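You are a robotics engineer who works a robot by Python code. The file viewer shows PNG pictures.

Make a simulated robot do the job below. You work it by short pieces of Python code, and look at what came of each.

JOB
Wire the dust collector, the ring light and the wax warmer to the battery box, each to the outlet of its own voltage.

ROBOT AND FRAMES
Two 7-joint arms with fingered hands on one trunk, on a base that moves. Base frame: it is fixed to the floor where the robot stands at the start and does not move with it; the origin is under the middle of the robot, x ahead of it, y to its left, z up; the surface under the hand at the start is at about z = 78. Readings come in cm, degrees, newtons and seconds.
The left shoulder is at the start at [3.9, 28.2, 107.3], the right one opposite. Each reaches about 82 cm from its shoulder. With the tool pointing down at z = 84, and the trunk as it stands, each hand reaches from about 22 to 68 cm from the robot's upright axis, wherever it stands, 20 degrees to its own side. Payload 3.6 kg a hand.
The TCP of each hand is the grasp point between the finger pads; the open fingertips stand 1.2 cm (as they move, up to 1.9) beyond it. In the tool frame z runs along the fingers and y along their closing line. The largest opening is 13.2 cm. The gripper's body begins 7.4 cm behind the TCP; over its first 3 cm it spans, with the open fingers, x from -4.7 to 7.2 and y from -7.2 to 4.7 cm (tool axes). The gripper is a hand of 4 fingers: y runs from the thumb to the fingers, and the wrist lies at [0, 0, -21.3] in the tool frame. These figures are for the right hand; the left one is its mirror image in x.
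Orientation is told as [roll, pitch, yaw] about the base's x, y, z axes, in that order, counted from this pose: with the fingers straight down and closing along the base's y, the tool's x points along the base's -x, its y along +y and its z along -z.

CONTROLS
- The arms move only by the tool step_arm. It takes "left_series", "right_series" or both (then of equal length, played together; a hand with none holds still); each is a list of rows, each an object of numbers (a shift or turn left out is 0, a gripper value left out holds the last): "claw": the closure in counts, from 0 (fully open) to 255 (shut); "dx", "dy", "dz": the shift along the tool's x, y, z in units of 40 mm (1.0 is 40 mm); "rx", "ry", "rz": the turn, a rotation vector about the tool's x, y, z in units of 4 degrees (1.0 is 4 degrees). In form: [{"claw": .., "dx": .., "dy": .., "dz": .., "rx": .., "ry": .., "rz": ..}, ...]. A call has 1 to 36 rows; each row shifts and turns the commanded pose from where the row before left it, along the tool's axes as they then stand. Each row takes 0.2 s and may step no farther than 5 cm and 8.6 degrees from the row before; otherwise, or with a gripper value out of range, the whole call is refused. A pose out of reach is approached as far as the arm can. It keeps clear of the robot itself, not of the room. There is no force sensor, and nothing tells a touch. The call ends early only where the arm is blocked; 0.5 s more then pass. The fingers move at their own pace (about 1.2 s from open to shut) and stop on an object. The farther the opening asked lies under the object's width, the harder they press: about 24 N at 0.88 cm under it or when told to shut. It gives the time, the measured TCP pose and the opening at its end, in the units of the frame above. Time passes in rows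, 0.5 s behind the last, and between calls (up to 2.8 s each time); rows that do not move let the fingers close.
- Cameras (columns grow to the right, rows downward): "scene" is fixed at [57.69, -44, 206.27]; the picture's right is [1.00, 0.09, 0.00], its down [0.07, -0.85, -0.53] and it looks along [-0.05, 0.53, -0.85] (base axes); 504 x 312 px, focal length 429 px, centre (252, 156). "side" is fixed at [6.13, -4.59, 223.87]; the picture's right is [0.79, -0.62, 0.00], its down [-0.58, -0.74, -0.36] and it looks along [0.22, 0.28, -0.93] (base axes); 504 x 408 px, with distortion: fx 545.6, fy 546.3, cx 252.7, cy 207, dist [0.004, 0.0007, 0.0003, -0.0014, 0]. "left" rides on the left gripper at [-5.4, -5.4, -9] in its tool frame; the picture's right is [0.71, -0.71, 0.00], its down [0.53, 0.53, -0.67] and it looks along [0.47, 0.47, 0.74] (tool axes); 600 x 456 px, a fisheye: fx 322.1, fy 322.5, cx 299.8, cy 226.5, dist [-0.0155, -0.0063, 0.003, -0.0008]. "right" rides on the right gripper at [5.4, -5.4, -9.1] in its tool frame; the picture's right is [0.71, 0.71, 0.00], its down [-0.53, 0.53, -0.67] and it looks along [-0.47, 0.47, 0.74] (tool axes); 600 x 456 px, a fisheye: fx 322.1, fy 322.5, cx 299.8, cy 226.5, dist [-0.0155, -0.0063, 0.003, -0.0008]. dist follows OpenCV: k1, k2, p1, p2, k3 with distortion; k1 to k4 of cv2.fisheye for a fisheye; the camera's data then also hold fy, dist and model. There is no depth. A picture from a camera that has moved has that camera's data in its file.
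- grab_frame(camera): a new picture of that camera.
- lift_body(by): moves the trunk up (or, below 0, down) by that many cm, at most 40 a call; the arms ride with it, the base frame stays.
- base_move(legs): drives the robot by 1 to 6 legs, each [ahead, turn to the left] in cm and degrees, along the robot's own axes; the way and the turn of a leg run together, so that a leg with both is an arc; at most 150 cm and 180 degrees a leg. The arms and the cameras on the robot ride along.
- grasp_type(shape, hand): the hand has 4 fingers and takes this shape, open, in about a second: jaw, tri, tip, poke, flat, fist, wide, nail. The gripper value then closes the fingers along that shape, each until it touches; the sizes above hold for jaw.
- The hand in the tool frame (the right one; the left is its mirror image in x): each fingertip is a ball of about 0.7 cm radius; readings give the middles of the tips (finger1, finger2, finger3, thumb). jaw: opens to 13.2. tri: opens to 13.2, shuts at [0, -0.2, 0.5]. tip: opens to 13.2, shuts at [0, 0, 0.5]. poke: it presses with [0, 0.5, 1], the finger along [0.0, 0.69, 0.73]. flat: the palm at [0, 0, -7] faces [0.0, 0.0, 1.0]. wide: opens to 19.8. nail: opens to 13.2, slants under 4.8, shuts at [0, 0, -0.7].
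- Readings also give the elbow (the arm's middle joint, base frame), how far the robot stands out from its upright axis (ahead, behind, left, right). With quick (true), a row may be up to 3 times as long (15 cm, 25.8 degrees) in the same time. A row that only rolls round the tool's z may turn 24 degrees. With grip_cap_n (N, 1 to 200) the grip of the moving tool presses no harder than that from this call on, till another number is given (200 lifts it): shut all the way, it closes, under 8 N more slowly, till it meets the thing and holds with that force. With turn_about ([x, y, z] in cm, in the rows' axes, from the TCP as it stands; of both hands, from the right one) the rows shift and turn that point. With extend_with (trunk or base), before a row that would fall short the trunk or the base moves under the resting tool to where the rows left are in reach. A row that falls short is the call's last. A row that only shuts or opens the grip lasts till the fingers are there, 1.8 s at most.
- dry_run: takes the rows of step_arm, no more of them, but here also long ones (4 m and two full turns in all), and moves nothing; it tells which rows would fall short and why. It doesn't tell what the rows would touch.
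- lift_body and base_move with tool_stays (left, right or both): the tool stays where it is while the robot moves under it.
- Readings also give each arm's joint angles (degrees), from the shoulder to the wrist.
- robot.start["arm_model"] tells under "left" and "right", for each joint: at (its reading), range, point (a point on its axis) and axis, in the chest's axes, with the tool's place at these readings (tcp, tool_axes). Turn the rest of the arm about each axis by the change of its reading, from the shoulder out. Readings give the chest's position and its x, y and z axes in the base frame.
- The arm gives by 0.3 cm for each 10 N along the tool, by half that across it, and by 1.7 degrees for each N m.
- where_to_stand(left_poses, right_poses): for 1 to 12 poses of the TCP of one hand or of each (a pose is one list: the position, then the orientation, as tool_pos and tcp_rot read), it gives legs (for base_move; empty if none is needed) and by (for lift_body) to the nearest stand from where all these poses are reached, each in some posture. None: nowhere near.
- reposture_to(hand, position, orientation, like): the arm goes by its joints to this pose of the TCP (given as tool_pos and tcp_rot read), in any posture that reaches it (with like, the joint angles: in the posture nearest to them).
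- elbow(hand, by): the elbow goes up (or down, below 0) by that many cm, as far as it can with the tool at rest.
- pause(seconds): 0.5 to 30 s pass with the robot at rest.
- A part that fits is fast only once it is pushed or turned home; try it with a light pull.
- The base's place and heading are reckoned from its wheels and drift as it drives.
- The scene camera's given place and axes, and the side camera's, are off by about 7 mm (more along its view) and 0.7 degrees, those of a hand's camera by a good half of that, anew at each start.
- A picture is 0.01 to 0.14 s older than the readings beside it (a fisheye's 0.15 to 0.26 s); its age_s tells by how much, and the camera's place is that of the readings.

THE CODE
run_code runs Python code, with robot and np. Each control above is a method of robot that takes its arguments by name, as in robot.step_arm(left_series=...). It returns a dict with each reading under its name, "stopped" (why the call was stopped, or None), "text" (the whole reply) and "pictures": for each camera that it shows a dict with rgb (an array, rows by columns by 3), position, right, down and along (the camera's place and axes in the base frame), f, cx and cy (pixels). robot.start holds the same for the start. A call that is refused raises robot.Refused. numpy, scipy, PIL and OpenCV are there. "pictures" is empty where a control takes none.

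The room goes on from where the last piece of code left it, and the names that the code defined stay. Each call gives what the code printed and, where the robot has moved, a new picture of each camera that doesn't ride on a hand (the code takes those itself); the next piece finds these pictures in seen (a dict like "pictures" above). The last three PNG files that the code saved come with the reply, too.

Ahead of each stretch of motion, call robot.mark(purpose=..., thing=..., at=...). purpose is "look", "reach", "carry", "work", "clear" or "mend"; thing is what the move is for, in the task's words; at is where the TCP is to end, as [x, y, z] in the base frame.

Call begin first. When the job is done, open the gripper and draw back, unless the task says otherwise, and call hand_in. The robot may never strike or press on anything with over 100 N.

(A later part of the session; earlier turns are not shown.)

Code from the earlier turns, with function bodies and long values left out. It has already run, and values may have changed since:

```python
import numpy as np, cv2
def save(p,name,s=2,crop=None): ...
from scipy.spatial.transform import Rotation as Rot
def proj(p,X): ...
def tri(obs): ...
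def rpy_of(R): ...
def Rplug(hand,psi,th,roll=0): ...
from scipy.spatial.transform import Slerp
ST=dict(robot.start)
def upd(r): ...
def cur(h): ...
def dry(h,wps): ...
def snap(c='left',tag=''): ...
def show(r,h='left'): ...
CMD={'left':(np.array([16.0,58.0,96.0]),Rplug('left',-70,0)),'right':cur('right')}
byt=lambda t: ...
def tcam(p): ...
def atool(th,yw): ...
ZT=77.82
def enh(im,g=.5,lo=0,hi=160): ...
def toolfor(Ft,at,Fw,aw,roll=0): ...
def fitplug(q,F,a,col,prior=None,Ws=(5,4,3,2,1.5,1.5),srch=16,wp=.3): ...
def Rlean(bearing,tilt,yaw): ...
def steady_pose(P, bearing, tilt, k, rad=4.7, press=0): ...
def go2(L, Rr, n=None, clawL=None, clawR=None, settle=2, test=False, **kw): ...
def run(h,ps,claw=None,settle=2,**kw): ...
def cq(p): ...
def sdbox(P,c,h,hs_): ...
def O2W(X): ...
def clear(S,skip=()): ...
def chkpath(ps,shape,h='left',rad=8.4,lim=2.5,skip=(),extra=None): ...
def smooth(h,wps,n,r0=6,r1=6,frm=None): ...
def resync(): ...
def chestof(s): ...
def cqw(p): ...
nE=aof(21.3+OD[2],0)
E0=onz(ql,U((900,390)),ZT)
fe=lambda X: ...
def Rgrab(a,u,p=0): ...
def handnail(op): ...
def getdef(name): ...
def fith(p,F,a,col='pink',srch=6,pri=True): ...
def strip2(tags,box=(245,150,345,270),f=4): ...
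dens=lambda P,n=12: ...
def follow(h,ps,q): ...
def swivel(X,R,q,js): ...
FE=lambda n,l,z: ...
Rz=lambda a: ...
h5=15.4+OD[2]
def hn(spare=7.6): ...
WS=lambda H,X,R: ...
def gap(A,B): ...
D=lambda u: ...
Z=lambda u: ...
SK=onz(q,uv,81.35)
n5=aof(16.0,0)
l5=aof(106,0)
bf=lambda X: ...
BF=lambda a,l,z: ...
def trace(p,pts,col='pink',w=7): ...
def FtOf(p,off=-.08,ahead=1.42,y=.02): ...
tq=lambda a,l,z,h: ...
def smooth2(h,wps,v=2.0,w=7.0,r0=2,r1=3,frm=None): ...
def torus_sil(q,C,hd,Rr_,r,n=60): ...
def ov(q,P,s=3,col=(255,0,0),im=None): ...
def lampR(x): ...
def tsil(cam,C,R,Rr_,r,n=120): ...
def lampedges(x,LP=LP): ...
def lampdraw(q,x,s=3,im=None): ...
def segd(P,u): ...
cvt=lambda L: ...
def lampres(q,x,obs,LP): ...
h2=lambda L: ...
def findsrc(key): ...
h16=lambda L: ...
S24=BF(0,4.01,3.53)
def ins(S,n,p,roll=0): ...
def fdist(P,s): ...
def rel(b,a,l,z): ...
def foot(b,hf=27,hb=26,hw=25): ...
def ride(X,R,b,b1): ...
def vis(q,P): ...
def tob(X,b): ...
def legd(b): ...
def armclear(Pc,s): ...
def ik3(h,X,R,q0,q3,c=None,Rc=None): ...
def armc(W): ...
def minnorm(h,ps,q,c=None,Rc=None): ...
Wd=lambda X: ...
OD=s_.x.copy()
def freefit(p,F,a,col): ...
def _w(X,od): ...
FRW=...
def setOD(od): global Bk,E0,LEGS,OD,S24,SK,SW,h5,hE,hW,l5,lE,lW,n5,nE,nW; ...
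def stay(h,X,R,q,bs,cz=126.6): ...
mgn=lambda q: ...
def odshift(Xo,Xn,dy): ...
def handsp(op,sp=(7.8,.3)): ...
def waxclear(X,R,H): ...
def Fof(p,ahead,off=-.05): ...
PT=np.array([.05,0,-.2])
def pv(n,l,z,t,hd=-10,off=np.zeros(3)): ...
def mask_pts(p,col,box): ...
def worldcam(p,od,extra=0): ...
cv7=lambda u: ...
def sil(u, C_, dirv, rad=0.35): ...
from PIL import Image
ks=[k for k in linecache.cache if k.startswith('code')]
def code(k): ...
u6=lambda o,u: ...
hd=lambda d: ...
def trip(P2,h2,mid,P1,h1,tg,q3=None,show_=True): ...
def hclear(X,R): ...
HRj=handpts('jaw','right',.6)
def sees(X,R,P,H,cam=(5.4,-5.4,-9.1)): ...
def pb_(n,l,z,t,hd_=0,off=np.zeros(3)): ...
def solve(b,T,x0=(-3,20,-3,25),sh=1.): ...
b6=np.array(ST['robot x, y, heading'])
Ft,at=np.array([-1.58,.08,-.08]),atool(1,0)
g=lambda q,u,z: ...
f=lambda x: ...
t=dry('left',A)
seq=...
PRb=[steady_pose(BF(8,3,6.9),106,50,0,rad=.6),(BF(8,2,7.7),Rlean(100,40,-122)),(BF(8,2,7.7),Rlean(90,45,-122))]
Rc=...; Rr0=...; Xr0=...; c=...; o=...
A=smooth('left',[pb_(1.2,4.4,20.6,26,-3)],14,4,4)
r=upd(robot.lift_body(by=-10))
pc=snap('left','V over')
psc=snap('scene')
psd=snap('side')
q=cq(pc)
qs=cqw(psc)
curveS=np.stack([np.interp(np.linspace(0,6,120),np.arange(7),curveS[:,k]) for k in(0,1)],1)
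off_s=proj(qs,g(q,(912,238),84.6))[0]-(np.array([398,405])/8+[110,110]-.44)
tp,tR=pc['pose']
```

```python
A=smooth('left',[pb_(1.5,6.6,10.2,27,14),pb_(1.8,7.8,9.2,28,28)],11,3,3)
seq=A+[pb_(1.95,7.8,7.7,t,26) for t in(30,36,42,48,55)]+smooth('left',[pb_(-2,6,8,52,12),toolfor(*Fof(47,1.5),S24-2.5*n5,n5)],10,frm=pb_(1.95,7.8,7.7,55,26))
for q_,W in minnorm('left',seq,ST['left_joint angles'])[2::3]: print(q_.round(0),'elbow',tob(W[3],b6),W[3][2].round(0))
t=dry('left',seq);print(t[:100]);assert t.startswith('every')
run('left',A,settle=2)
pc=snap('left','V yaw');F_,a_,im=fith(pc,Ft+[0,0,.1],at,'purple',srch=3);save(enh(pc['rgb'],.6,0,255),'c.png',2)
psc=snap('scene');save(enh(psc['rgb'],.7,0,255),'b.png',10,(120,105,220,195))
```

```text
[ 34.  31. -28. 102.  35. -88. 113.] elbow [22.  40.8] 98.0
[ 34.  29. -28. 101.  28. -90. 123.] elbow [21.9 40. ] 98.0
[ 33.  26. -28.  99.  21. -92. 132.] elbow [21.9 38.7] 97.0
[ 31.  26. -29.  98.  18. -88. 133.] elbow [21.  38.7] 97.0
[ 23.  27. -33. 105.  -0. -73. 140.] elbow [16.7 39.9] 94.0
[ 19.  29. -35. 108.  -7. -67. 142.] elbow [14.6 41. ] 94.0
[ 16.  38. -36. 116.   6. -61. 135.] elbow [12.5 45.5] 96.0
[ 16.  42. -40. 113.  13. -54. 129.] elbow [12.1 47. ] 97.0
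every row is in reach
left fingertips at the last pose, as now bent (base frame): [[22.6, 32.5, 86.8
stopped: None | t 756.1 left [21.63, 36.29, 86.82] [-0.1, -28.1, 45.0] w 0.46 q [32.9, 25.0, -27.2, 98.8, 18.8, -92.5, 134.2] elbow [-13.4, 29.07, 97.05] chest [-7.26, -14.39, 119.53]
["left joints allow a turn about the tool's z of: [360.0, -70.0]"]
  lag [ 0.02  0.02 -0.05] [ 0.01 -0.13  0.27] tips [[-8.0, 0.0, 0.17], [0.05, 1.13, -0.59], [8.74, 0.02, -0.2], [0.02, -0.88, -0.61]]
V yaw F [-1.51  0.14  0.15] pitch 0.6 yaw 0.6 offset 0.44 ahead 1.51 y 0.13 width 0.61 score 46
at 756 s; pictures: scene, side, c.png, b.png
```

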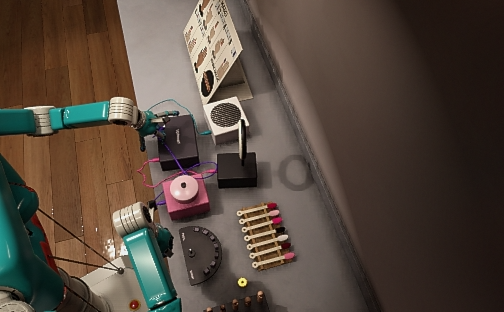

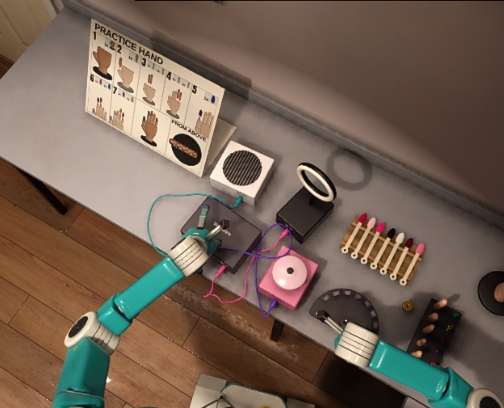

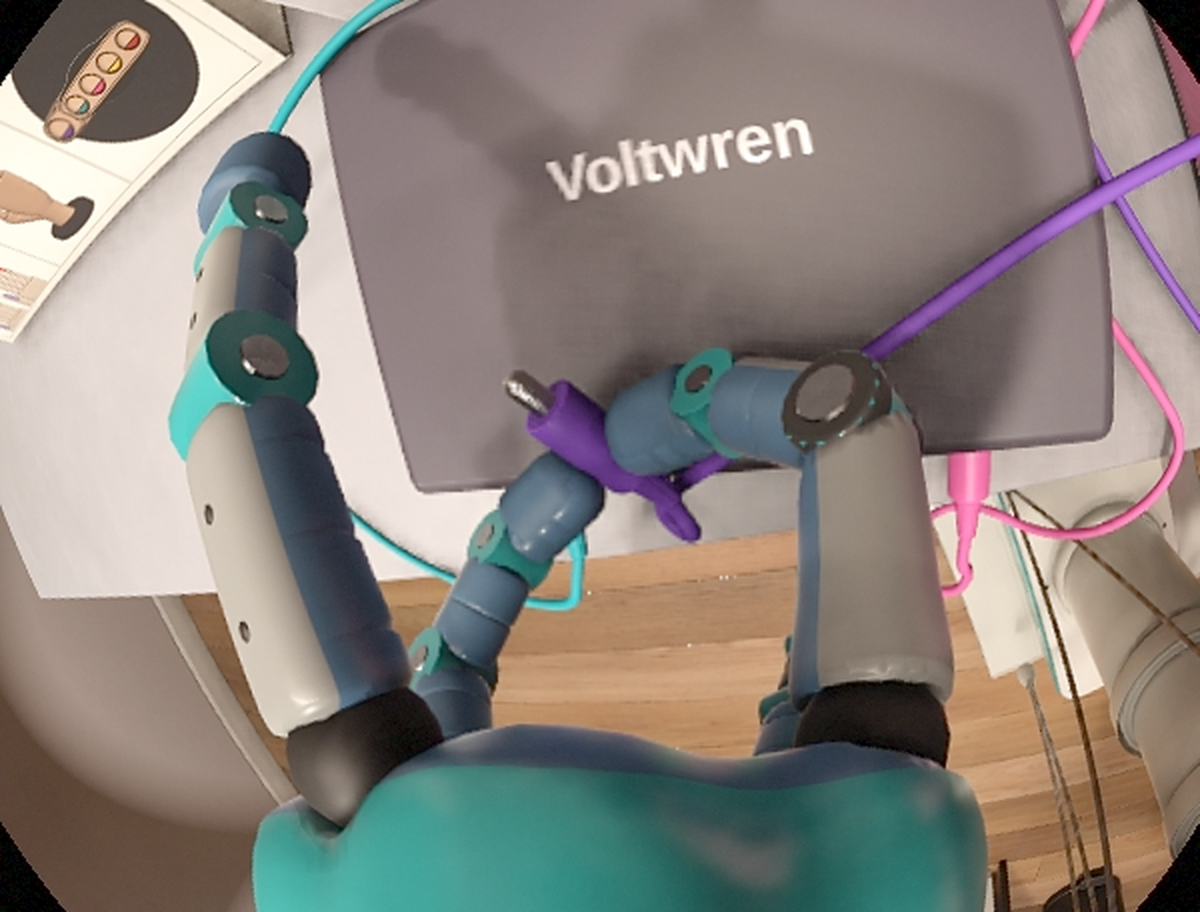

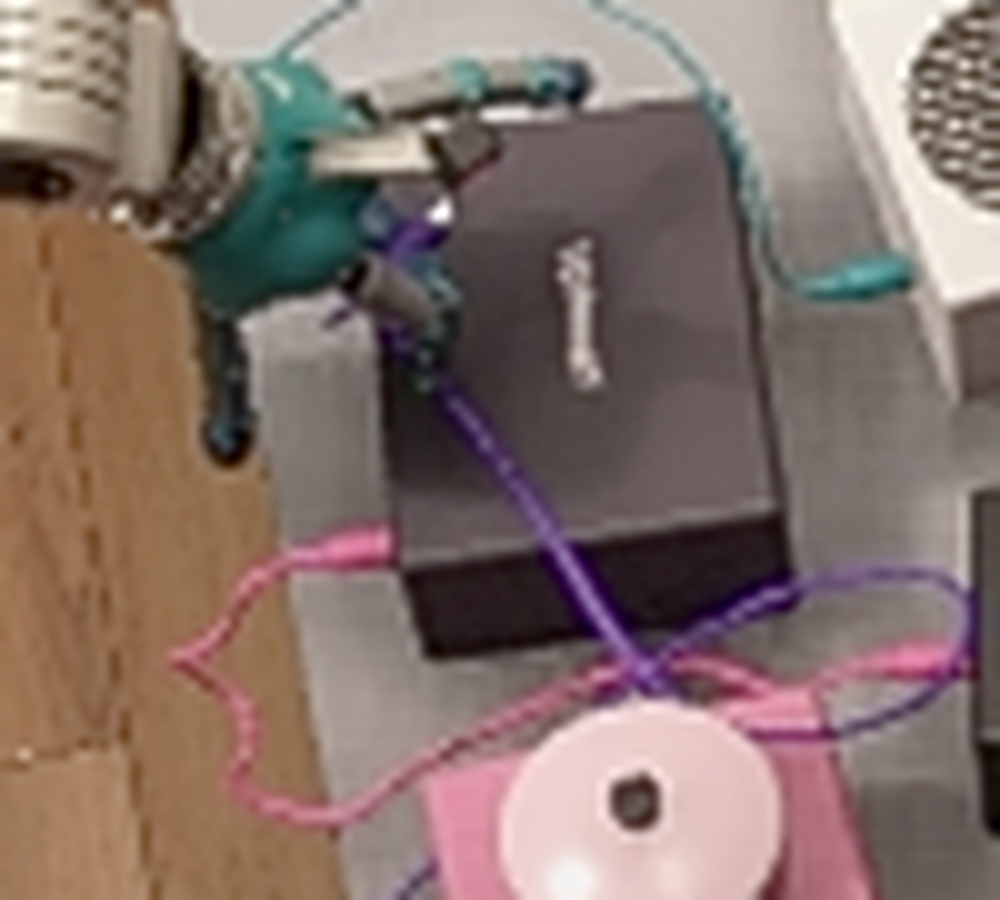

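```python
Ft,at=F_,a_
q=cq(pc)
print('front edge',[bf(g(q,u,84.6)).round(2).tolist() for u in((1100,440),(940,452),(760,468),(490,490),(425,491))],'left',bf(g(q,(380,370),84.6)),'right',bf(g(q,(1112,350),84.6)))
print('cord',[bf(g(q,u,84.93)).round(1).tolist() for u in((685,482),(725,462),(880,348),(1100,198))])
tp,tR=pc['pose'];print('PT',bf(tp+tR@PT),'cmd',bf(CMD['left'][0]+CMD['left'][1]@PT))
print('logo',[tri([(cq(byt('V over')),np.array(a)/2),(q,np.array(b)/2)]) for a,b in(((533,203),(811,153)),((410,338),(566,200)))])
for t,p_,col in(('U piv1',46,'purple'),('U piv2',80,'purple'),('W pre',76,'purple'),('G piv1',45,'pink'),('G piv2',50,'pink'),('G 18N',48,'pink')):
    p=byt(t);a_=atool(p_,0);fith(p,np.array([0,0,-.15])+1.55*a_,a_,col,srch=8);print('     PT height',(p['pose'][0]+p['pose'][1]@PT)[2]-ZT,'tilt',np.degrees(np.arccos(-p['pose'][1][2,2])))
```

```text
front edge [[0.15, -2.56, 6.78], [0.28, 1.36, 6.78], [0.33, 5.4, 6.78], [0.38, 12.34, 6.78], [0.51, 14.46, 6.78]] left [ 4.05 14.77  6.78] right [ 2.12 -2.88  6.78]
cord [[0.3, 7.1, 7.1], [0.7, 6.1, 7.1], [2.7, 2.5, 7.1], [5.3, -2.8, 7.1]]
PT [1.73 7.84 9.15] cmd [1.8 7.8 9.2]
logo [(array([27.45, 33.17, 85.1 ]), [[-0.5, -1.7], [-0.7, 2.0]]), (array([26.13, 38.03, 85.24]), [[-0.1, -0.9], [-0.5, 1.0]])]
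U piv1 F [-0.93 -0.08  1.  ] pitch 45.9 yaw -0.2 offset 0.23 ahead 1.58 y -0.07 width 0.68 score 46
     PT height 0.9755475687029076 tilt 55.11426361678358
U piv2 F [-0.   -0.06  1.5 ] pitch 80.8 yaw 0.0 offset 0.29 ahead 1.78 y -0.06 width 0.68 score 39
     PT height 1.0561217953639357 tilt 85.92636735233478
W pre F [-0.11 -0.09  1.4 ] pitch 76.2 yaw -0.1 offset 0.30 ahead 1.67 y -0.09 width 0.63 score 41
     PT height 3.821853441925043 tilt 80.96901278561747
G piv1 F [-1.15  0.02  1.1 ] pitch 39.9 yaw -0.2 offset 0.34 ahead 1.78 y 0.03 width 0.63 score 48
     PT height 0.9333319697093714 tilt 45.84624651135272
G piv2 F [-0.96  0.03  1.26] pitch 49.8 yaw -0.1 offset 0.27 ahead 1.81 y 0.03 width 0.60 score 48
     PT height 0.7576686179210554 tilt 51.457777786360545
G 18N F [-0.97  0.04  1.25] pitch 50.4 yaw -0.1 offset 0.24 ahead 1.81 y 0.04 width 0.60 score 48
     PT height 0.7604005963167708 tilt 51.38153783801984
at 756 s; pictures: none, as the robot has not moved
```

```python
ps=[pb_(n_,l_,6.91+z,t,27) for n_,l_,z,t in((1.9,7.9,2.05,28),(2.1,8.05,1.65,29),(2.3,8.2,1.25,30),(2.42,8.28,.97,32),(2.45,8.3,.82,36),(2.45,8.3,.77,41),(2.45,8.3,.75,46),(2.45,8.3,.75,50),(2.45,8.3,.75,53),(2.45,8.3,.75,54))]
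chkpath(ps,'nail',lim=3)
robot.mark(purpose='work',thing='purple plug (slanted in the pinch against the battery box top)',at=[float(v) for v in ps[-1][0]])
run('left',ps,settle=3)
pc=snap('left','V piv1');a_=atool(46,0);F_,a_,im=fith(pc,np.array([0,0,-.1])+1.55*a_,a_,'purple',srch=8);Image.fromarray(im).save('a.png');save(enh(pc['rgb'],.6,0,255),'c.png',2);print(bf(pc['pose'][0]+pc['pose'][1]@PT))
psc=snap('scene');save(enh(psc['rgb'],.7,0,255),'b.png',10,(120,105,220,195))
```

```text
clear {'bat': (0.41, 9), 'table': (-0.38, 9)}
stopped: None | t 758.8 left [22.03, 36.9, 85.69] [0.0, -54.1, 43.8] w 0.61 q [21.0, 26.1, -33.4, 104.7, -7.9, -69.2, 142.9] elbow [-18.85, 26.65, 93.71] chest [-7.44, -14.48, 119.49]
["left joints allow a turn about the tool's z of: [360.0, -70.0]"]
  lag [-0.1  -0.07  0.29] [ 0.07 -0.07  0.12] tips [[-8.0, 0.0, 0.17], [0.08, 1.12, -0.63], [8.74, 0.02, -0.2], [0.02, -0.88, -0.61]]
V piv1 F [-0.76  0.13  1.39] pitch 51.8 yaw 0.1 offset 0.45 ahead 1.79 y 0.12 width 0.60 score 42
[2.25 8.25 8.  ]
at 759 s; pictures: scene, side, a.png, c.png, b.png
```

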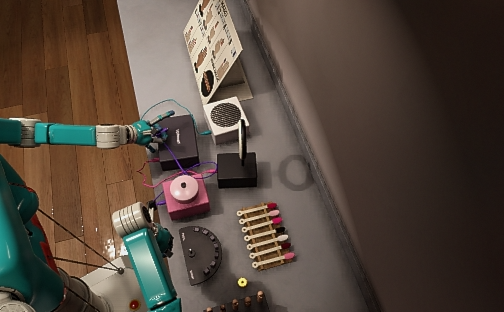

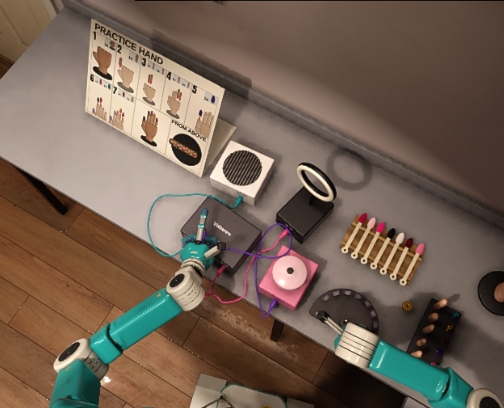

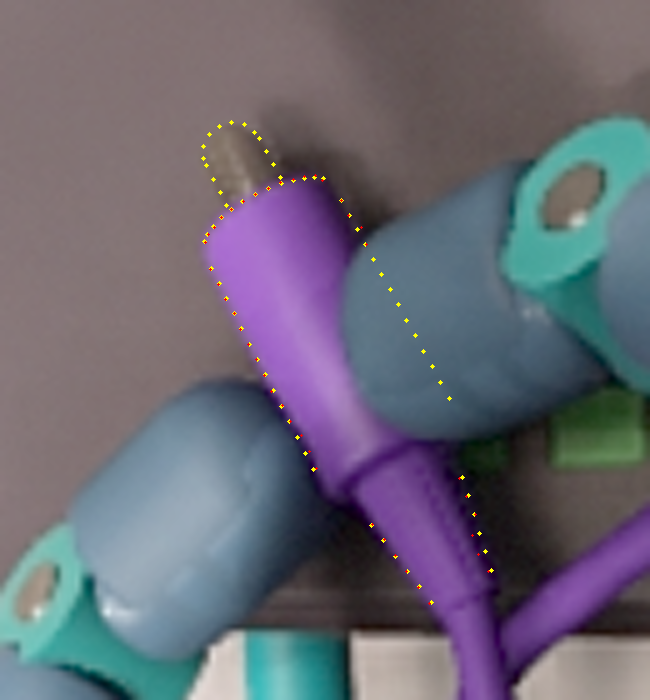

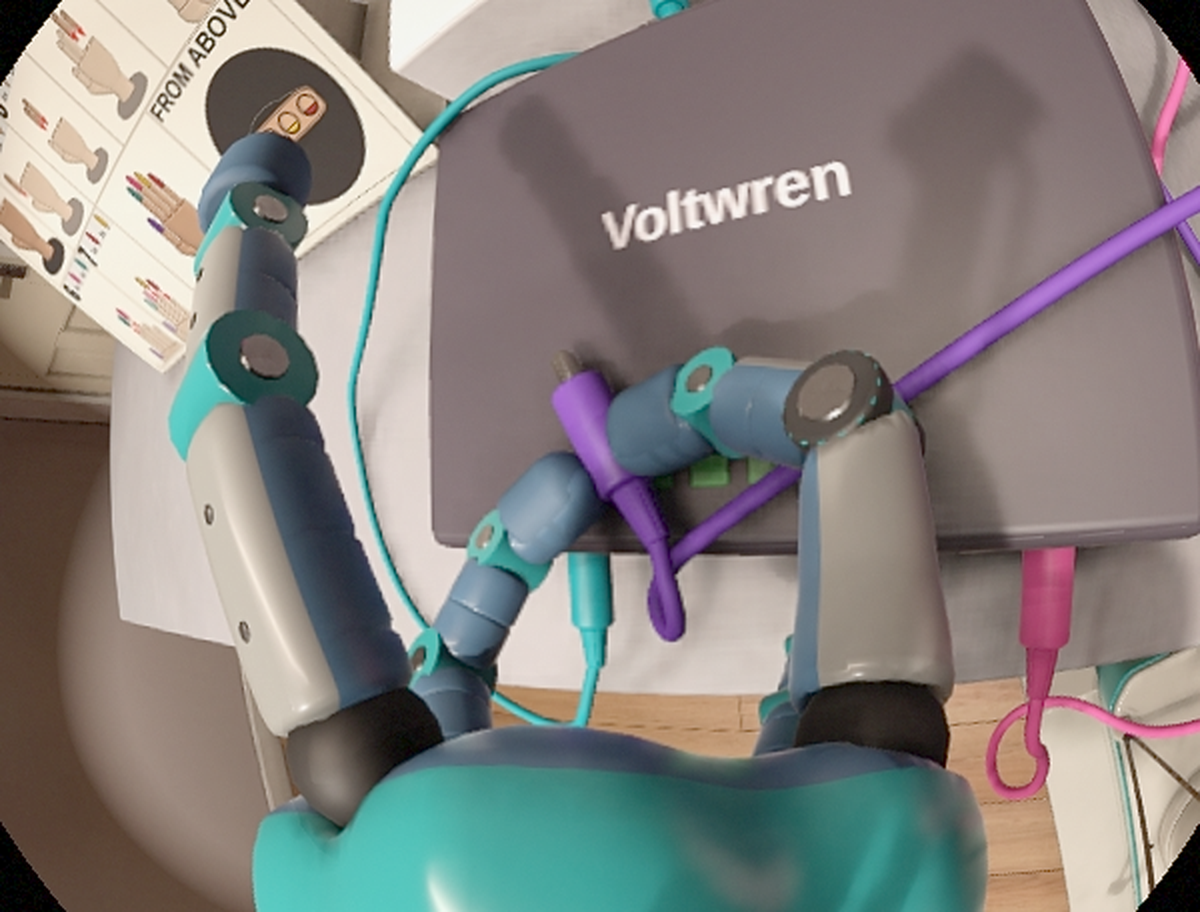

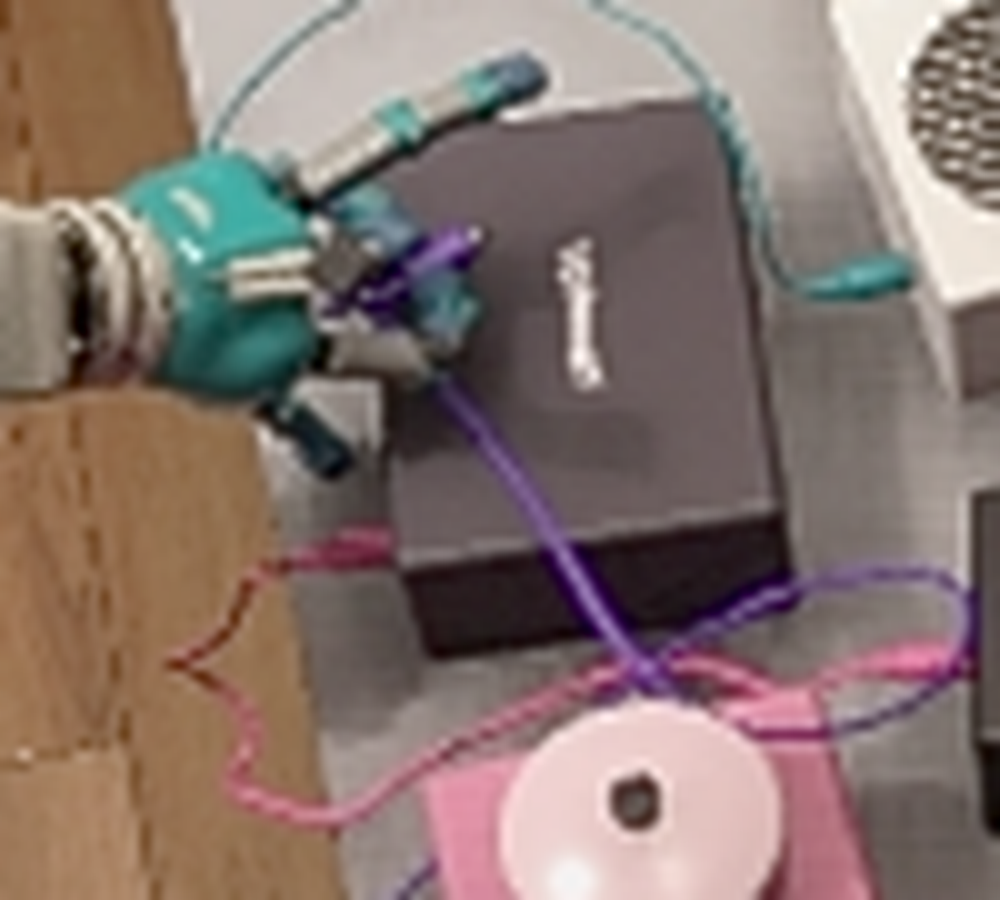

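```python
ims=[]
for t in('V piv1','U piv1','G 18N'):
    p=byt(t);im=np.array(Image.fromarray(enh(p['rgb'],.6,0,255)).crop((240,160,360,280)).resize((600,600),Image.BICUBIC))
    for v in range(0,600,100): cv2.line(im,(v,0),(v,600),(255,255,0),1);cv2.line(im,(0,v),(600,v),(255,255,0),1)
    ims.append(im)
Image.fromarray(np.hstack(ims)).save('a.png')
q=cq(pc);qy=cq(byt('V yaw'));qv=cq(byt('V over'))
for a,b,c_ in(((533,203),(811,153),(850,194)),((410,338),(566,200),(619,248))):
    print(tri([(qv,np.array(a)/2),(qy,np.array(b)/2),(q,np.array(c_)/2)]),tri([(qy,np.array(b)/2),(q,np.array(c_)/2)]))
for y0 in(0,.05,.12):
    F2,a2,E,_=fitplug(tcam(pc),F_,a_,'purple',lambda F,a:[((F-1.7*a)[1]-y0)/.01,np.degrees(a[1])/1.5]*3,srch=3);tp,tR=pc['pose'];th=np.arctan2(a2[2],-a2[0]);c_=F2-[0,0,-.3]
    print(y0,F2,'offset %.2f ahead %.2f'%(c_@[np.sin(th),0,np.cos(th)],c_@a2),'F',bf(tp+tR@F2),'rear',bf(tp+tR@(F2-2.3*a2)))
F2,a2,E,_=fitplug(tcam(pc),F_,a_,'purple',lambda F,a:[np.degrees(a[1])/1.],srch=3);print('free',F2)
print('face seen from',bf(q['position']),'front edge',[bf(g(q,u,84.6)).round(2).tolist() for u in((1150,540),(1000,549),(760,556),(440,546))])
print('pink',bf(g(q,(1049,548),81.35)),bf(g(q,(1045,646),81.35)),'teal',bf(g(q,(589,555),81.35)),bf(g(q,(593,626),81.35)))
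save(enh(pc['rgb'],.6,0,255),'c.png',8,(300,200,430,330))
```

```text
(array([27.45, 33.16, 85.1 ]), [[-0.3, -2.0], [-0.3, 2.0], [-0.8, 0.1]]) (array([27.54, 33.17, 84.93]), [[-0.3, 0.2], [0.3, -0.2]])
(array([26.14, 38.12, 85.01]), [[1.0, -1.2], [-0.4, 0.8], [-1.5, -0.4]]) (array([26.18, 38.18, 84.81]), [[0.1, -0.1], [-0.1, 0.1]])
0 [-0.85  0.01  1.18] offset 0.24 ahead 1.69 F [3.71 9.   7.92] rear [1.67 7.95 7.83]
0.05 [-0.82  0.05  1.26] offset 0.33 ahead 1.73 F [3.73 9.07 7.84] rear [1.69 8.01 7.75]
0.12 [-0.76  0.12  1.38] offset 0.44 ahead 1.79 F [3.76 9.16 7.73] rear [1.71 8.11 7.64]
free [-0.37  0.64  2.24]
face seen from [ 1.45  1.38 18.22] front edge [[0.12, -1.57, 6.78], [0.17, 1.26, 6.78], [0.21, 5.77, 6.78], [0.38, 14.73, 6.78]]
pink [-0.25  0.07  3.53] [-2.41  0.11  3.53] teal [-0.11 12.14  3.53] [-2.16 12.13  3.53]
at 759 s; pictures: a.png, c.png
```

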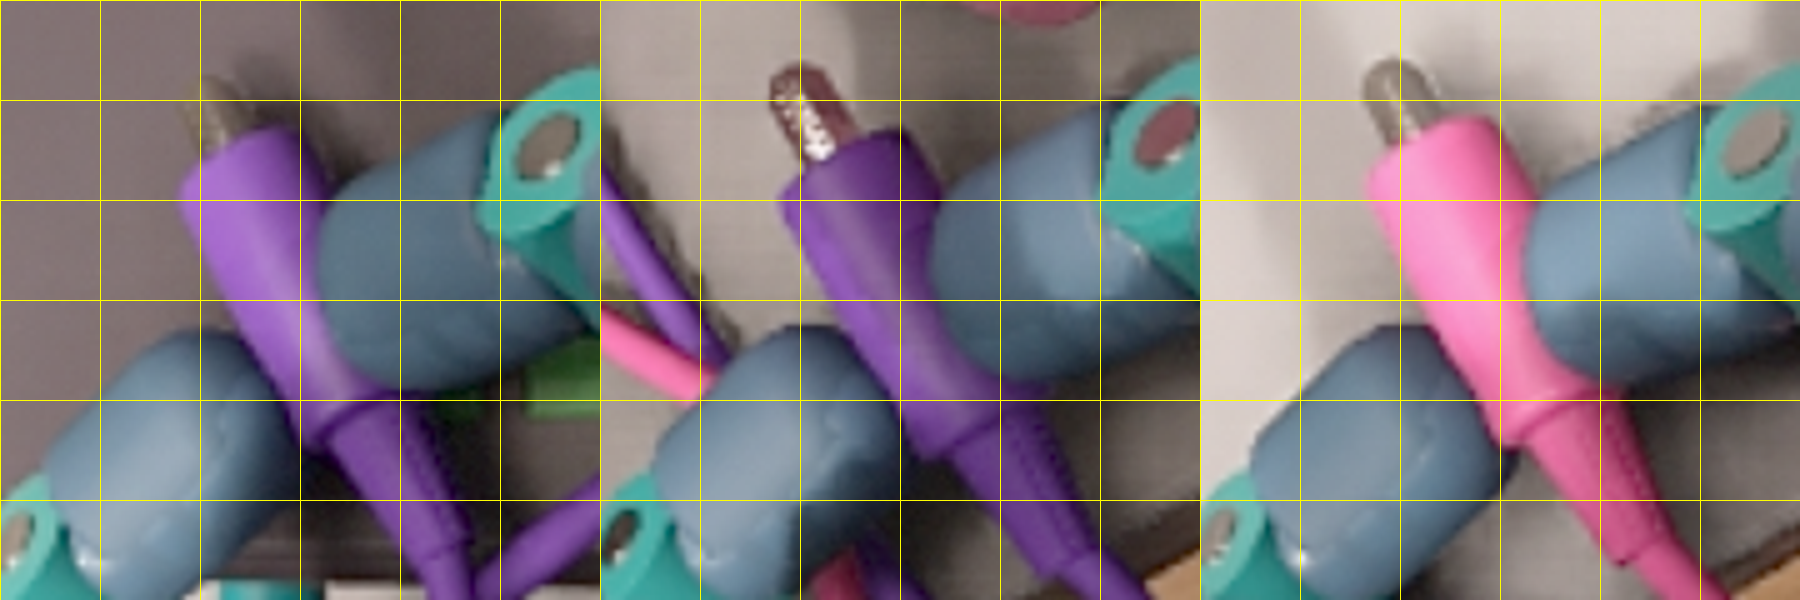

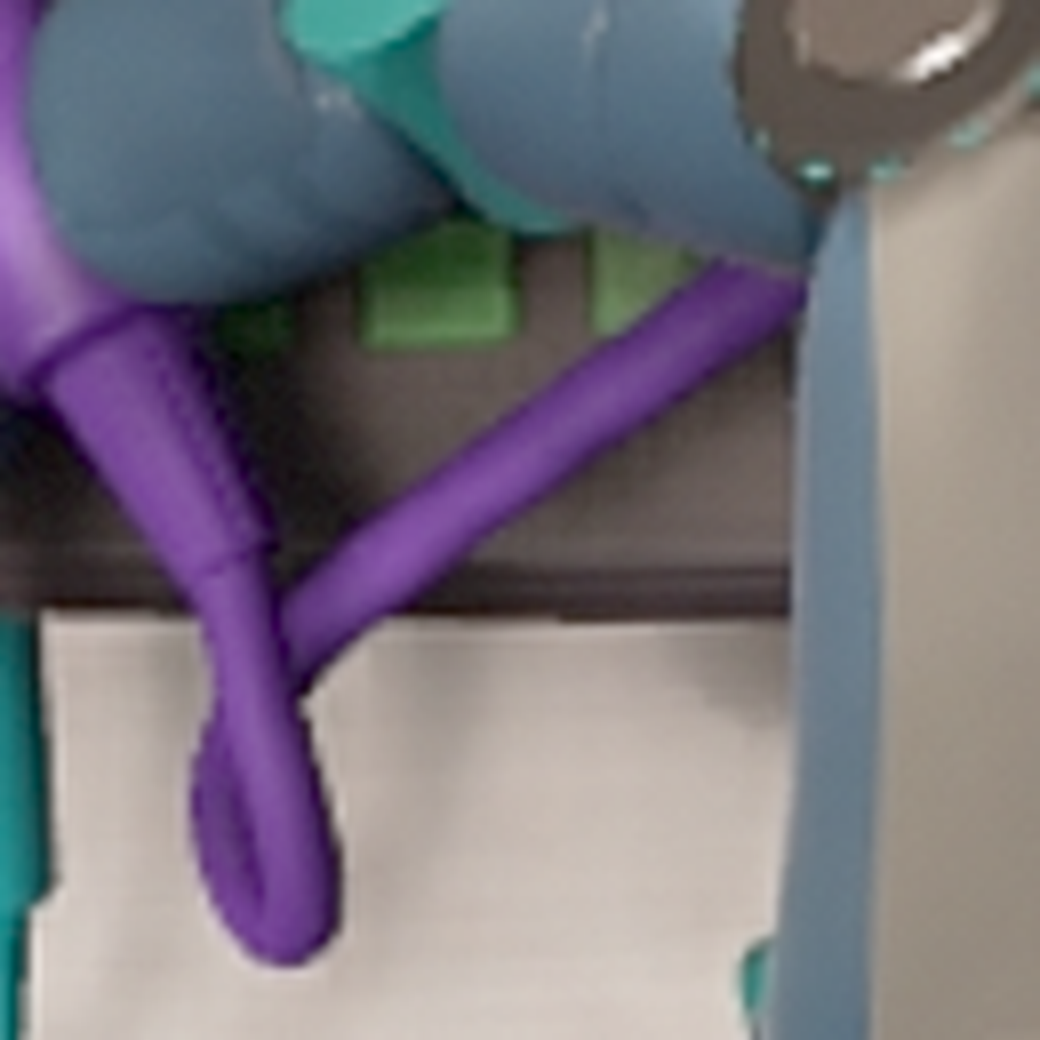

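```python
Ft,at=np.array([-.82,.05,1.26]),a_.copy();at[1]=0
FRW['SK']=FRW['SK']+O2W(SK+.12*n5+.08*l5)-O2W(SK);FRW['h5']-=.8;setOD(OD);print(h5,S24)
def segp(a,b,r,n): return np.c_[np.linspace(a,b,n),np.full(n,r)]
PKs=np.vstack([segp(BF(-.3,0,3.53),BF(-2,0,3.53),.65,6),segp(BF(-2.4,0,3.53),BF(-3.5,0,3.53),.4,4),segp(BF(-3.6,0,3.5),BF(-6,0,2.8),.2,6)])
TKs=PKs+np.r_[12.03*l5,0]
def dd(A,B): return float((np.linalg.norm(A[:,None,:3]-B[None,:,:3],axis=2)-A[:,3:]-B[None,:,3]).min())
def batclear(X,R,H):
    W=X+H[:,:3]@R.T;r_=H[:,3];box=sdbox(W,BF(6.35,6,3.45),h5,np.array([6.35,8.8,3.5]))-r_;n=-(W-E0)@nE;z=np.abs(W[:,2]-(ZT-1.3))-1.3;sl=np.where((n>0)&(z>0),np.hypot(n,z),np.maximum(n,z))-r_
    pl_=np.vstack([segp(X+R@(Ft+.75*at),X+R@Ft,.25,3),segp(X+R@(Ft-.5*at),X+R@(Ft-2*at),.62,4)]);pc_=(sdbox(pl_[:,:3],BF(6.35,6,3.45),h5,np.array([6.35,8.8,3.5]))-pl_[:,3]).min()
    return 'box %.2f slab %.2f pink %.2f teal %.2f plug-box %.2f'%(box.min(),sl.min(),dd(np.c_[W,r_],PKs),dd(np.c_[W,r_],TKs),pc_)
X1,R1=toolfor(Ft,at,S24-2.2*n5,n5);p0,R0=CMD['left']
ps=[(p0+[0,0,.3],R0)]*2+smooth('left',[pb_(1.6,8.2,8.6,54,25),pb_(-1.2,7.9,8.6,53,19),pb_(-3.9,6.9,7.5,52,10),pb_(-4.6,5.2,5.2,52,3),(X1,R1)],24,4,6,frm=(p0+[0,0,.3],R0))
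Hs8=handsp(.8,(8.7,-.2))
for X,R in ps[1::2]: print(bf(X).round(1),batclear(X,R,Hs8))
Xf,Rf=toolfor(Ft,at,S24,n5)
for op,sp in((.8,(8.7,-.2)),(.8,(7.5,.4)),(1.5,(9.3,-.7)),(2.2,(9.5,-.8)),(3.2,(9.6,-.8))): print('final',op,batclear(Xf,Rf,handsp(op,sp)))
print('pink curl',[bf(g(q,u,z)).round(1).tolist() for u,z in(((990,760),79),((1020,797),79),((1048,770),80))])
WL=np.c_[Xf+handsp(.8,(7.5,.4))[:,:3]@Rf.T,handsp(.8,(7.5,.4))[:,3]];WL=np.vstack([WL,np.r_[Xf+Rf@[-5.4,-5.4,-9],2.8]])
Xr0,Rr0=CMD['right']
for P_,br,tl,yw in((BF(9,3.5,6.95),90,45,-122),(BF(9,3.5,6.95),100,42,-122),(BF(9,3.5,6.95),80,45,-122),(BF(9,3.5,6.95),90,45,-135)):
    Rl=Rlean(br,tl,yw);tips=np.array([[.55,0,.55],[0,.5,.5],[-.55,0,.55],[0,-.5,.5]])@Rl.T;Xl=P_+[0,0,.72]-tips[tips[:,2].argmin()]
    pr_=smooth('right',[(np.array([32,10,96.5]),Slerp([0,1],Rot.from_matrix([Rr0,Rl]))(.6).as_matrix()),(Xl+[0,-4,7],Rl),(Xl+[0,0,2],Rl)],24,4,7)
    o=minnorm('right',pr_+[(Xl-[0,0,1],Rl)],ST['right_joint angles']);WR=np.vstack([np.c_[Xl+HRj[:,:3]@Rl.T,HRj[:,3]],np.r_[Xl+Rl@[5.4,-5.4,-9.1],2.8]])
    print(br,tl,yw,dry('right',pr_+[(Xl-[0,0,1],Rl)])[:22],o[-1][0].round(0),'hands %.1f'%dd(WL,WR),'cam',bf(Xl+Rl@[5.4,-5.4,-9.1]).round(1),'arm-ring',min(armc(W)[0] for _,W in o));chkpath(pr_+[(Xl,Rl)],'jaw','right',rad=.6,lim=5)
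```

```text
15.882492135584764 [21.02 32.16 81.35]
[2.4 8.3 7.9] box 0.66 slab 0.22 pink 4.06 teal 3.83 plug-box 0.16
[2.2 8.3 8.1] box 0.90 slab 0.47 pink 4.20 teal 4.07 plug-box 0.41
[1.5 8.3 8.7] box 1.45 slab 1.03 pink 4.56 teal 4.60 plug-box 0.96
[0.3 8.1 8.8] box 1.56 slab 1.18 pink 4.92 teal 4.71 plug-box 1.08
[-1.   8.   8.5] box 1.65 slab 1.07 pink 5.06 teal 4.57 plug-box 0.83
[-2.3  7.6  8.2] box 2.35 slab 1.73 pink 5.41 teal 4.49 plug-box 0.89
[-3.3  7.2  7.7] box 3.16 slab 2.62 pink 4.99 teal 4.32 plug-box 1.06
[-4.1  6.6  7. ] box 3.78 slab 3.32 pink 4.19 teal 4.05 plug-box 1.59
[-4.4  5.9  6. ] box 4.18 slab 3.76 pink 3.18 teal 3.73 plug-box 1.94
[-4.4  5.1  5. ] box 4.19 slab 3.80 pink 2.11 teal 3.54 plug-box 1.89
[-4.   4.5  4.2] box 3.50 slab 3.55 pink 1.16 teal 3.45 plug-box 1.56
[-3.8  4.1  3.8] box 3.07 slab 3.35 pink 0.59 teal 3.30 plug-box 1.29
[-3.7  4.   3.7] box 2.93 slab 3.28 pink 0.41 teal 3.25 plug-box 1.20
final 0.8 box 1.36 slab 1.13 pink -0.21 teal 2.64 plug-box -1.00
final 0.8 box 1.36 slab -0.13 pink -0.21 teal 2.64 plug-box -1.00
final 1.5 box 1.36 slab 1.90 pink -0.33 teal 2.48 plug-box -1.00
final 2.2 box 1.36 slab 2.09 pink -0.34 teal 2.32 plug-box -1.00
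final 3.2 box 1.36 slab 2.14 pink -0.40 teal 2.11 plug-box -1.00
pink curl [[-6.3, 1.0, 1.2], [-7.5, -0.0, 1.2], [-6.2, -0.6, 2.2]]
90 45 -122 every row is in reach
 [ 68. -12. -44.  25.  53. -35. 107.] hands 2.6 cam [ 7.3  2.7 20.1] arm-ring 14.0
clear {'bat': (0.06, 24), 'pot': (2.76, 24)}
100 42 -122 right hand would fall  [ 82. -21. -30.  -8.  77. -35.  76.] hands 3.1 cam [ 8.9  3.  20.2] arm-ring 11.4
clear {'bat': (0.06, 24), 'pot': (3.03, 24)}
80 45 -122 every row is in reach
 [ 66. -11. -52.  32.  38. -36. 125.] hands 1.9 cam [ 5.8  3.4 19.8] arm-ring 16.6
clear {'bat': (0.05, 24), 'pot': (3.45, 24)}
90 45 -135 every row is in reach
 [ 67. -12. -42.  25.  51. -36. 119.] hands 3.1 cam [ 9.1  2.3 20.2] arm-ring 13.9
clear {'pot': (2.68, 24), 'bat': (0.06, 24)}
at 759 s; pictures: scene, side
```

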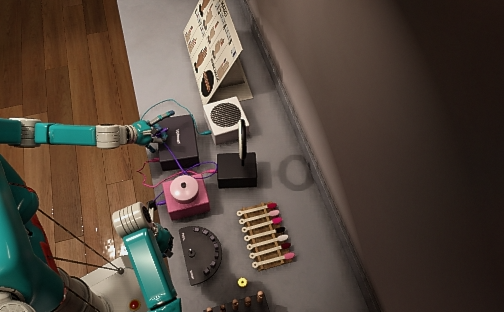

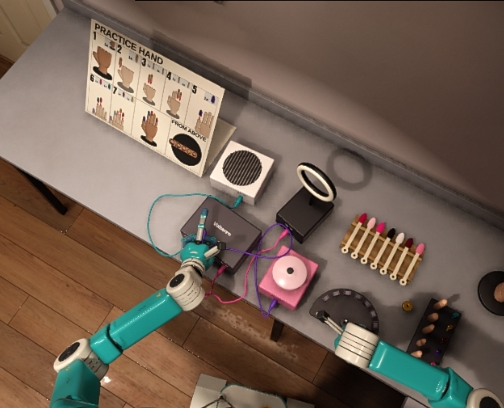

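```python
for ro in(-20,-12,0,12,20):
    Xf,Rf=toolfor(Ft,at,S24,n5,ro)
    print(ro,'thumb z',bf(Xf+Rf@[0,-3.3,-2.6]).round(1),'rear tip',bf(Xf+Rf@[8,0,0]).round(1))
    for op,sp in((.8,(8.7,-.2)),(.8,(7.5,.4)),(2.2,(9.5,-.8))): print('    ',op,batclear(Xf,Rf,handsp(op,sp)))
print(getdef('handnail'))
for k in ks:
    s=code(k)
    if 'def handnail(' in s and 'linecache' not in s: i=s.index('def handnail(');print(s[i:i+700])
```

```text
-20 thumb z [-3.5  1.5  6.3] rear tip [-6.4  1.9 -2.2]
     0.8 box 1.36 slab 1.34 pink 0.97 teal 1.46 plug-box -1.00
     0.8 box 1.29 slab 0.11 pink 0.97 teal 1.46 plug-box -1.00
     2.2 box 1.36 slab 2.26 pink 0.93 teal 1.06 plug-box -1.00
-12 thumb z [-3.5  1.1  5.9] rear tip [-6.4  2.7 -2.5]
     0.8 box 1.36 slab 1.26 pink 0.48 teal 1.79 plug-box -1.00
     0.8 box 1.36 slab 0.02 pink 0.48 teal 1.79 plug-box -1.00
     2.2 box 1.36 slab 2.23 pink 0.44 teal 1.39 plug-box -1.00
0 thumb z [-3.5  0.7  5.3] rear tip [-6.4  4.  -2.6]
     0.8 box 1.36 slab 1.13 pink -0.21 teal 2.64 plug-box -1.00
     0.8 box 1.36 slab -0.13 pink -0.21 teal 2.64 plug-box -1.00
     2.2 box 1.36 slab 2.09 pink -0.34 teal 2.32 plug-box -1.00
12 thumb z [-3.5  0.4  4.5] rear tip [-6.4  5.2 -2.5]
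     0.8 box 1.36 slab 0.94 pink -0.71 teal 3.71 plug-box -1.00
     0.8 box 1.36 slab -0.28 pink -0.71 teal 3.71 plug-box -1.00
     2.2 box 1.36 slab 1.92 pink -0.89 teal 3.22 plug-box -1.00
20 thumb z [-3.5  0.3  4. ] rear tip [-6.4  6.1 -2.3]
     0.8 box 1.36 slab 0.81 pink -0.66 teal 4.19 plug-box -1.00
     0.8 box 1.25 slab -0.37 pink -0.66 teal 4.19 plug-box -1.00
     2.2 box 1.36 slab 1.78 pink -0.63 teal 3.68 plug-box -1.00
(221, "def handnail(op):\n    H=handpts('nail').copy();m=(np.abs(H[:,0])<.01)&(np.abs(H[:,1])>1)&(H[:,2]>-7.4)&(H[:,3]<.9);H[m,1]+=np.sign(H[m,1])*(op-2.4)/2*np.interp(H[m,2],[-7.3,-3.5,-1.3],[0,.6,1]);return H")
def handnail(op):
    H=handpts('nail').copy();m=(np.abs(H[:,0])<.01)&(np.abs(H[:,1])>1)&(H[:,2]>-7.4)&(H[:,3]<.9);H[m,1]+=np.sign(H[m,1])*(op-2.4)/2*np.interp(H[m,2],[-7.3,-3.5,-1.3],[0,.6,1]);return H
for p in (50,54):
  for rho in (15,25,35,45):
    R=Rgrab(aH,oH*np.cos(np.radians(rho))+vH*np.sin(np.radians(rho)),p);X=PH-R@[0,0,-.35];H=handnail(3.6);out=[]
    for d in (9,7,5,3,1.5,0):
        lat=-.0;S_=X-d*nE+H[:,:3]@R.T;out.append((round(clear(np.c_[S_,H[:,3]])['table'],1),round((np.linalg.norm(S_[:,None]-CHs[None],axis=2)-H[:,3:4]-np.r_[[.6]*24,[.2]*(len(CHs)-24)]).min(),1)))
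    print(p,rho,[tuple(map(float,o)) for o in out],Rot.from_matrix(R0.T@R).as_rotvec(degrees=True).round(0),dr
at 759 s; pictures: none, as the robot has not moved
```

```python
ROLL=-16
X1,R1=toolfor(Ft,at,S24-2.2*n5,n5,ROLL)
def pbr(n,l,z,t,hd_,ro): R=Rplug('left',h5+hd_,t,ro);return (BF(n,l,z)-R@PT,R)
print(np.degrees(np.linalg.norm(Rot.from_matrix(pbr(0,0,0,52,0,ROLL)[1]@R1.T).as_rotvec())))
ps=[(p0+[0,0,.3],R0)]*2+smooth('left',[pbr(1.6,8.2,8.6,54,25,0),pbr(-1.2,7.9,8.6,53,19,-3),pbr(-3.9,6.9,7.5,52,10,-8),pbr(-4.6,5.2,5.2,52,3,-13),(X1,R1)],26,4,7,frm=(p0+[0,0,.3],R0))
for X,R in ps[3::4]: print(bf(X).round(1),batclear(X,R,Hs8))
Rl=Rlean(85,45,-130);tips=np.array([[.55,0,.55],[0,.5,.5],[-.55,0,.55],[0,-.5,.5]])@Rl.T;Xl=BF(8.8,1.0,6.95)+[0,0,.72]-tips[tips[:,2].argmin()]
pr_=[(Xr0,Rr0)]*2+smooth('right',[(np.array([32,10,97.]),Slerp([0,1],Rot.from_matrix([Rr0,Rl]))(.6).as_matrix()),(Xl+[0,-4.5,8],Rl),(Xl+[0,-.3,2.6],Rl)],26,4,7)
cc=chkpath(pr_,'jaw','right',rad=.6,lim=5);cc2=chkpath([(Xl-[0,0,.1],Rl)],'jaw','right',rad=.6,lim=5)
def HL(X,R): return np.vstack([np.c_[X+Hs8[:,:3]@R.T,Hs8[:,3]],np.r_[X+R@[-5.4,-5.4,-9],2.8]])
def HRf(X,R): return np.vstack([np.c_[X+HRj[:,:3]@R.T,HRj[:,3]],np.r_[X+R@[5.4,-5.4,-9.1],2.8]])
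hh=[round(dd(HL(*a),HRf(*b)),1) for a,b in zip(ps,pr_)];print(min(hh),dd(HL(*toolfor(Ft,at,S24,n5,ROLL)),HRf(Xl,Rl)))
o=minnorm('right',pr_+[(Xl-[0,0,1],Rl)],ST['right_joint angles']);print(o[-1][0].round(0))
o=minnorm('left',ps,ST['left_joint angles']);print(o[-1][0].round(0))
t1,t2=dry('left',ps+[(X1+3*n5,R1)]),dry('right',pr_+[(Xl-[0,0,1],Rl)]);print(t1[:22],t2[:22])
assert t1.startswith('every') and t2.startswith('every') and min(hh)>2.5 and min(v[0] for v in cc.values())>1.8
robot.mark(purpose='carry',thing='purple plug to the 24 V outlet of the battery box',at=[float(v) for v in X1])
go2(ps,pr_,clawL=[255]*len(ps),settle=3,grip_cap_n=17)
pc=snap('left','B pre');F_,a_,im=fith(pc,Ft,at,'purple',srch=8);Image.fromarray(im).save('a.png');save(enh(pc['rgb'],.6,0,255),'c.png',2)
pr=snap('right','B pre r');save(enh(pr['rgb'],.6,0,255),'b.png',2)
```

```text
0.24544565358963172
[2.2 8.3 8.1] box 0.89 slab 0.45 pink 4.19 teal 4.05 plug-box 0.39
[0.5 8.2 8.8] box 1.60 slab 1.19 pink 4.77 teal 4.64 plug-box 1.08
[-1.9  7.8  8.3] box 2.16 slab 1.44 pink 4.91 teal 4.28 plug-box 0.94
[-3.8  6.9  7.4] box 3.57 slab 3.00 pink 5.06 teal 3.75 plug-box 1.33
[-4.5  5.6  5.6] box 4.25 slab 3.90 pink 3.41 teal 3.12 plug-box 1.97
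[-4.   4.4  4.1] box 3.16 slab 3.25 pink 1.80 teal 2.17 plug-box 1.49
[-3.7  4.   3.7] box 2.67 slab 2.74 pink 1.24 teal 2.03 plug-box 1.20
clear {'pot': (2.71, 27), 'bat': (2.66, 27)}
clear {'bat': (-0.04, 0), 'wax': (4.64, 0), 'pot': (2.0, 0)}
6.9 4.54673219122078
[ 60.  -4. -49.  46.  39. -42. 131.]
[ 14.  45. -38. 108.  30. -35. 127.]
every row is in reach
 every row is in reach

stopped: None | t 765.1 left [17.33, 31.09, 81.33] [-25.0, -48.8, 35.3] w 0.4 q [12.9, 45.3, -37.5, 108.7, 29.7, -35.7, 126.4] elbow [-28.55, 30.77, 97.61] chest [-7.09, -14.25, 119.46]
["left joints allow a turn about the tool's z of: [360.0, -110.0]", "right joints allow a turn about the tool's z of: [40.0, -270.0]"]
  lag [-0.14 -0.04 -0.16] [-0.21  0.12  0.03] tips [[-7.46, 0.02, 0.41], [0.03, 1.11, -0.59], [8.01, 0.0, 0.13], [0.02, -0.88, -0.61]]
stopped: None | t 765.1 right [30.55, 31.27, 88.6] [-29.5, 35.5, -139.6] w 0.0 q [61.2, -0.2, -51.1, 55.7, 38.5, -47.8, 136.9] elbow [28.86, -12.48, 104.74] chest [-7.09, -14.25, 119.46]
["left joints allow a turn about the tool's z of: [360.0, -110.0]", "right joints allow a turn about the tool's z of: [40.0, -270.0]"]
  lag [-0.07 -0.   -0.2 ] [-0.14 -0.26 -0.08] tips [[0.61, -0.03, 0.55], [0.01, 0.48, 0.59], [-0.6, -0.07, 0.51], [0.04, -0.51, 0.65]]
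B pre F [-0.88  0.11  1.32] pitch 46.8 yaw -0.0 offset 0.47 ahead 1.78 y 0.11 width 0.59 score 47
at 765 s; pictures: scene, side, a.png, c.png, b.png
```

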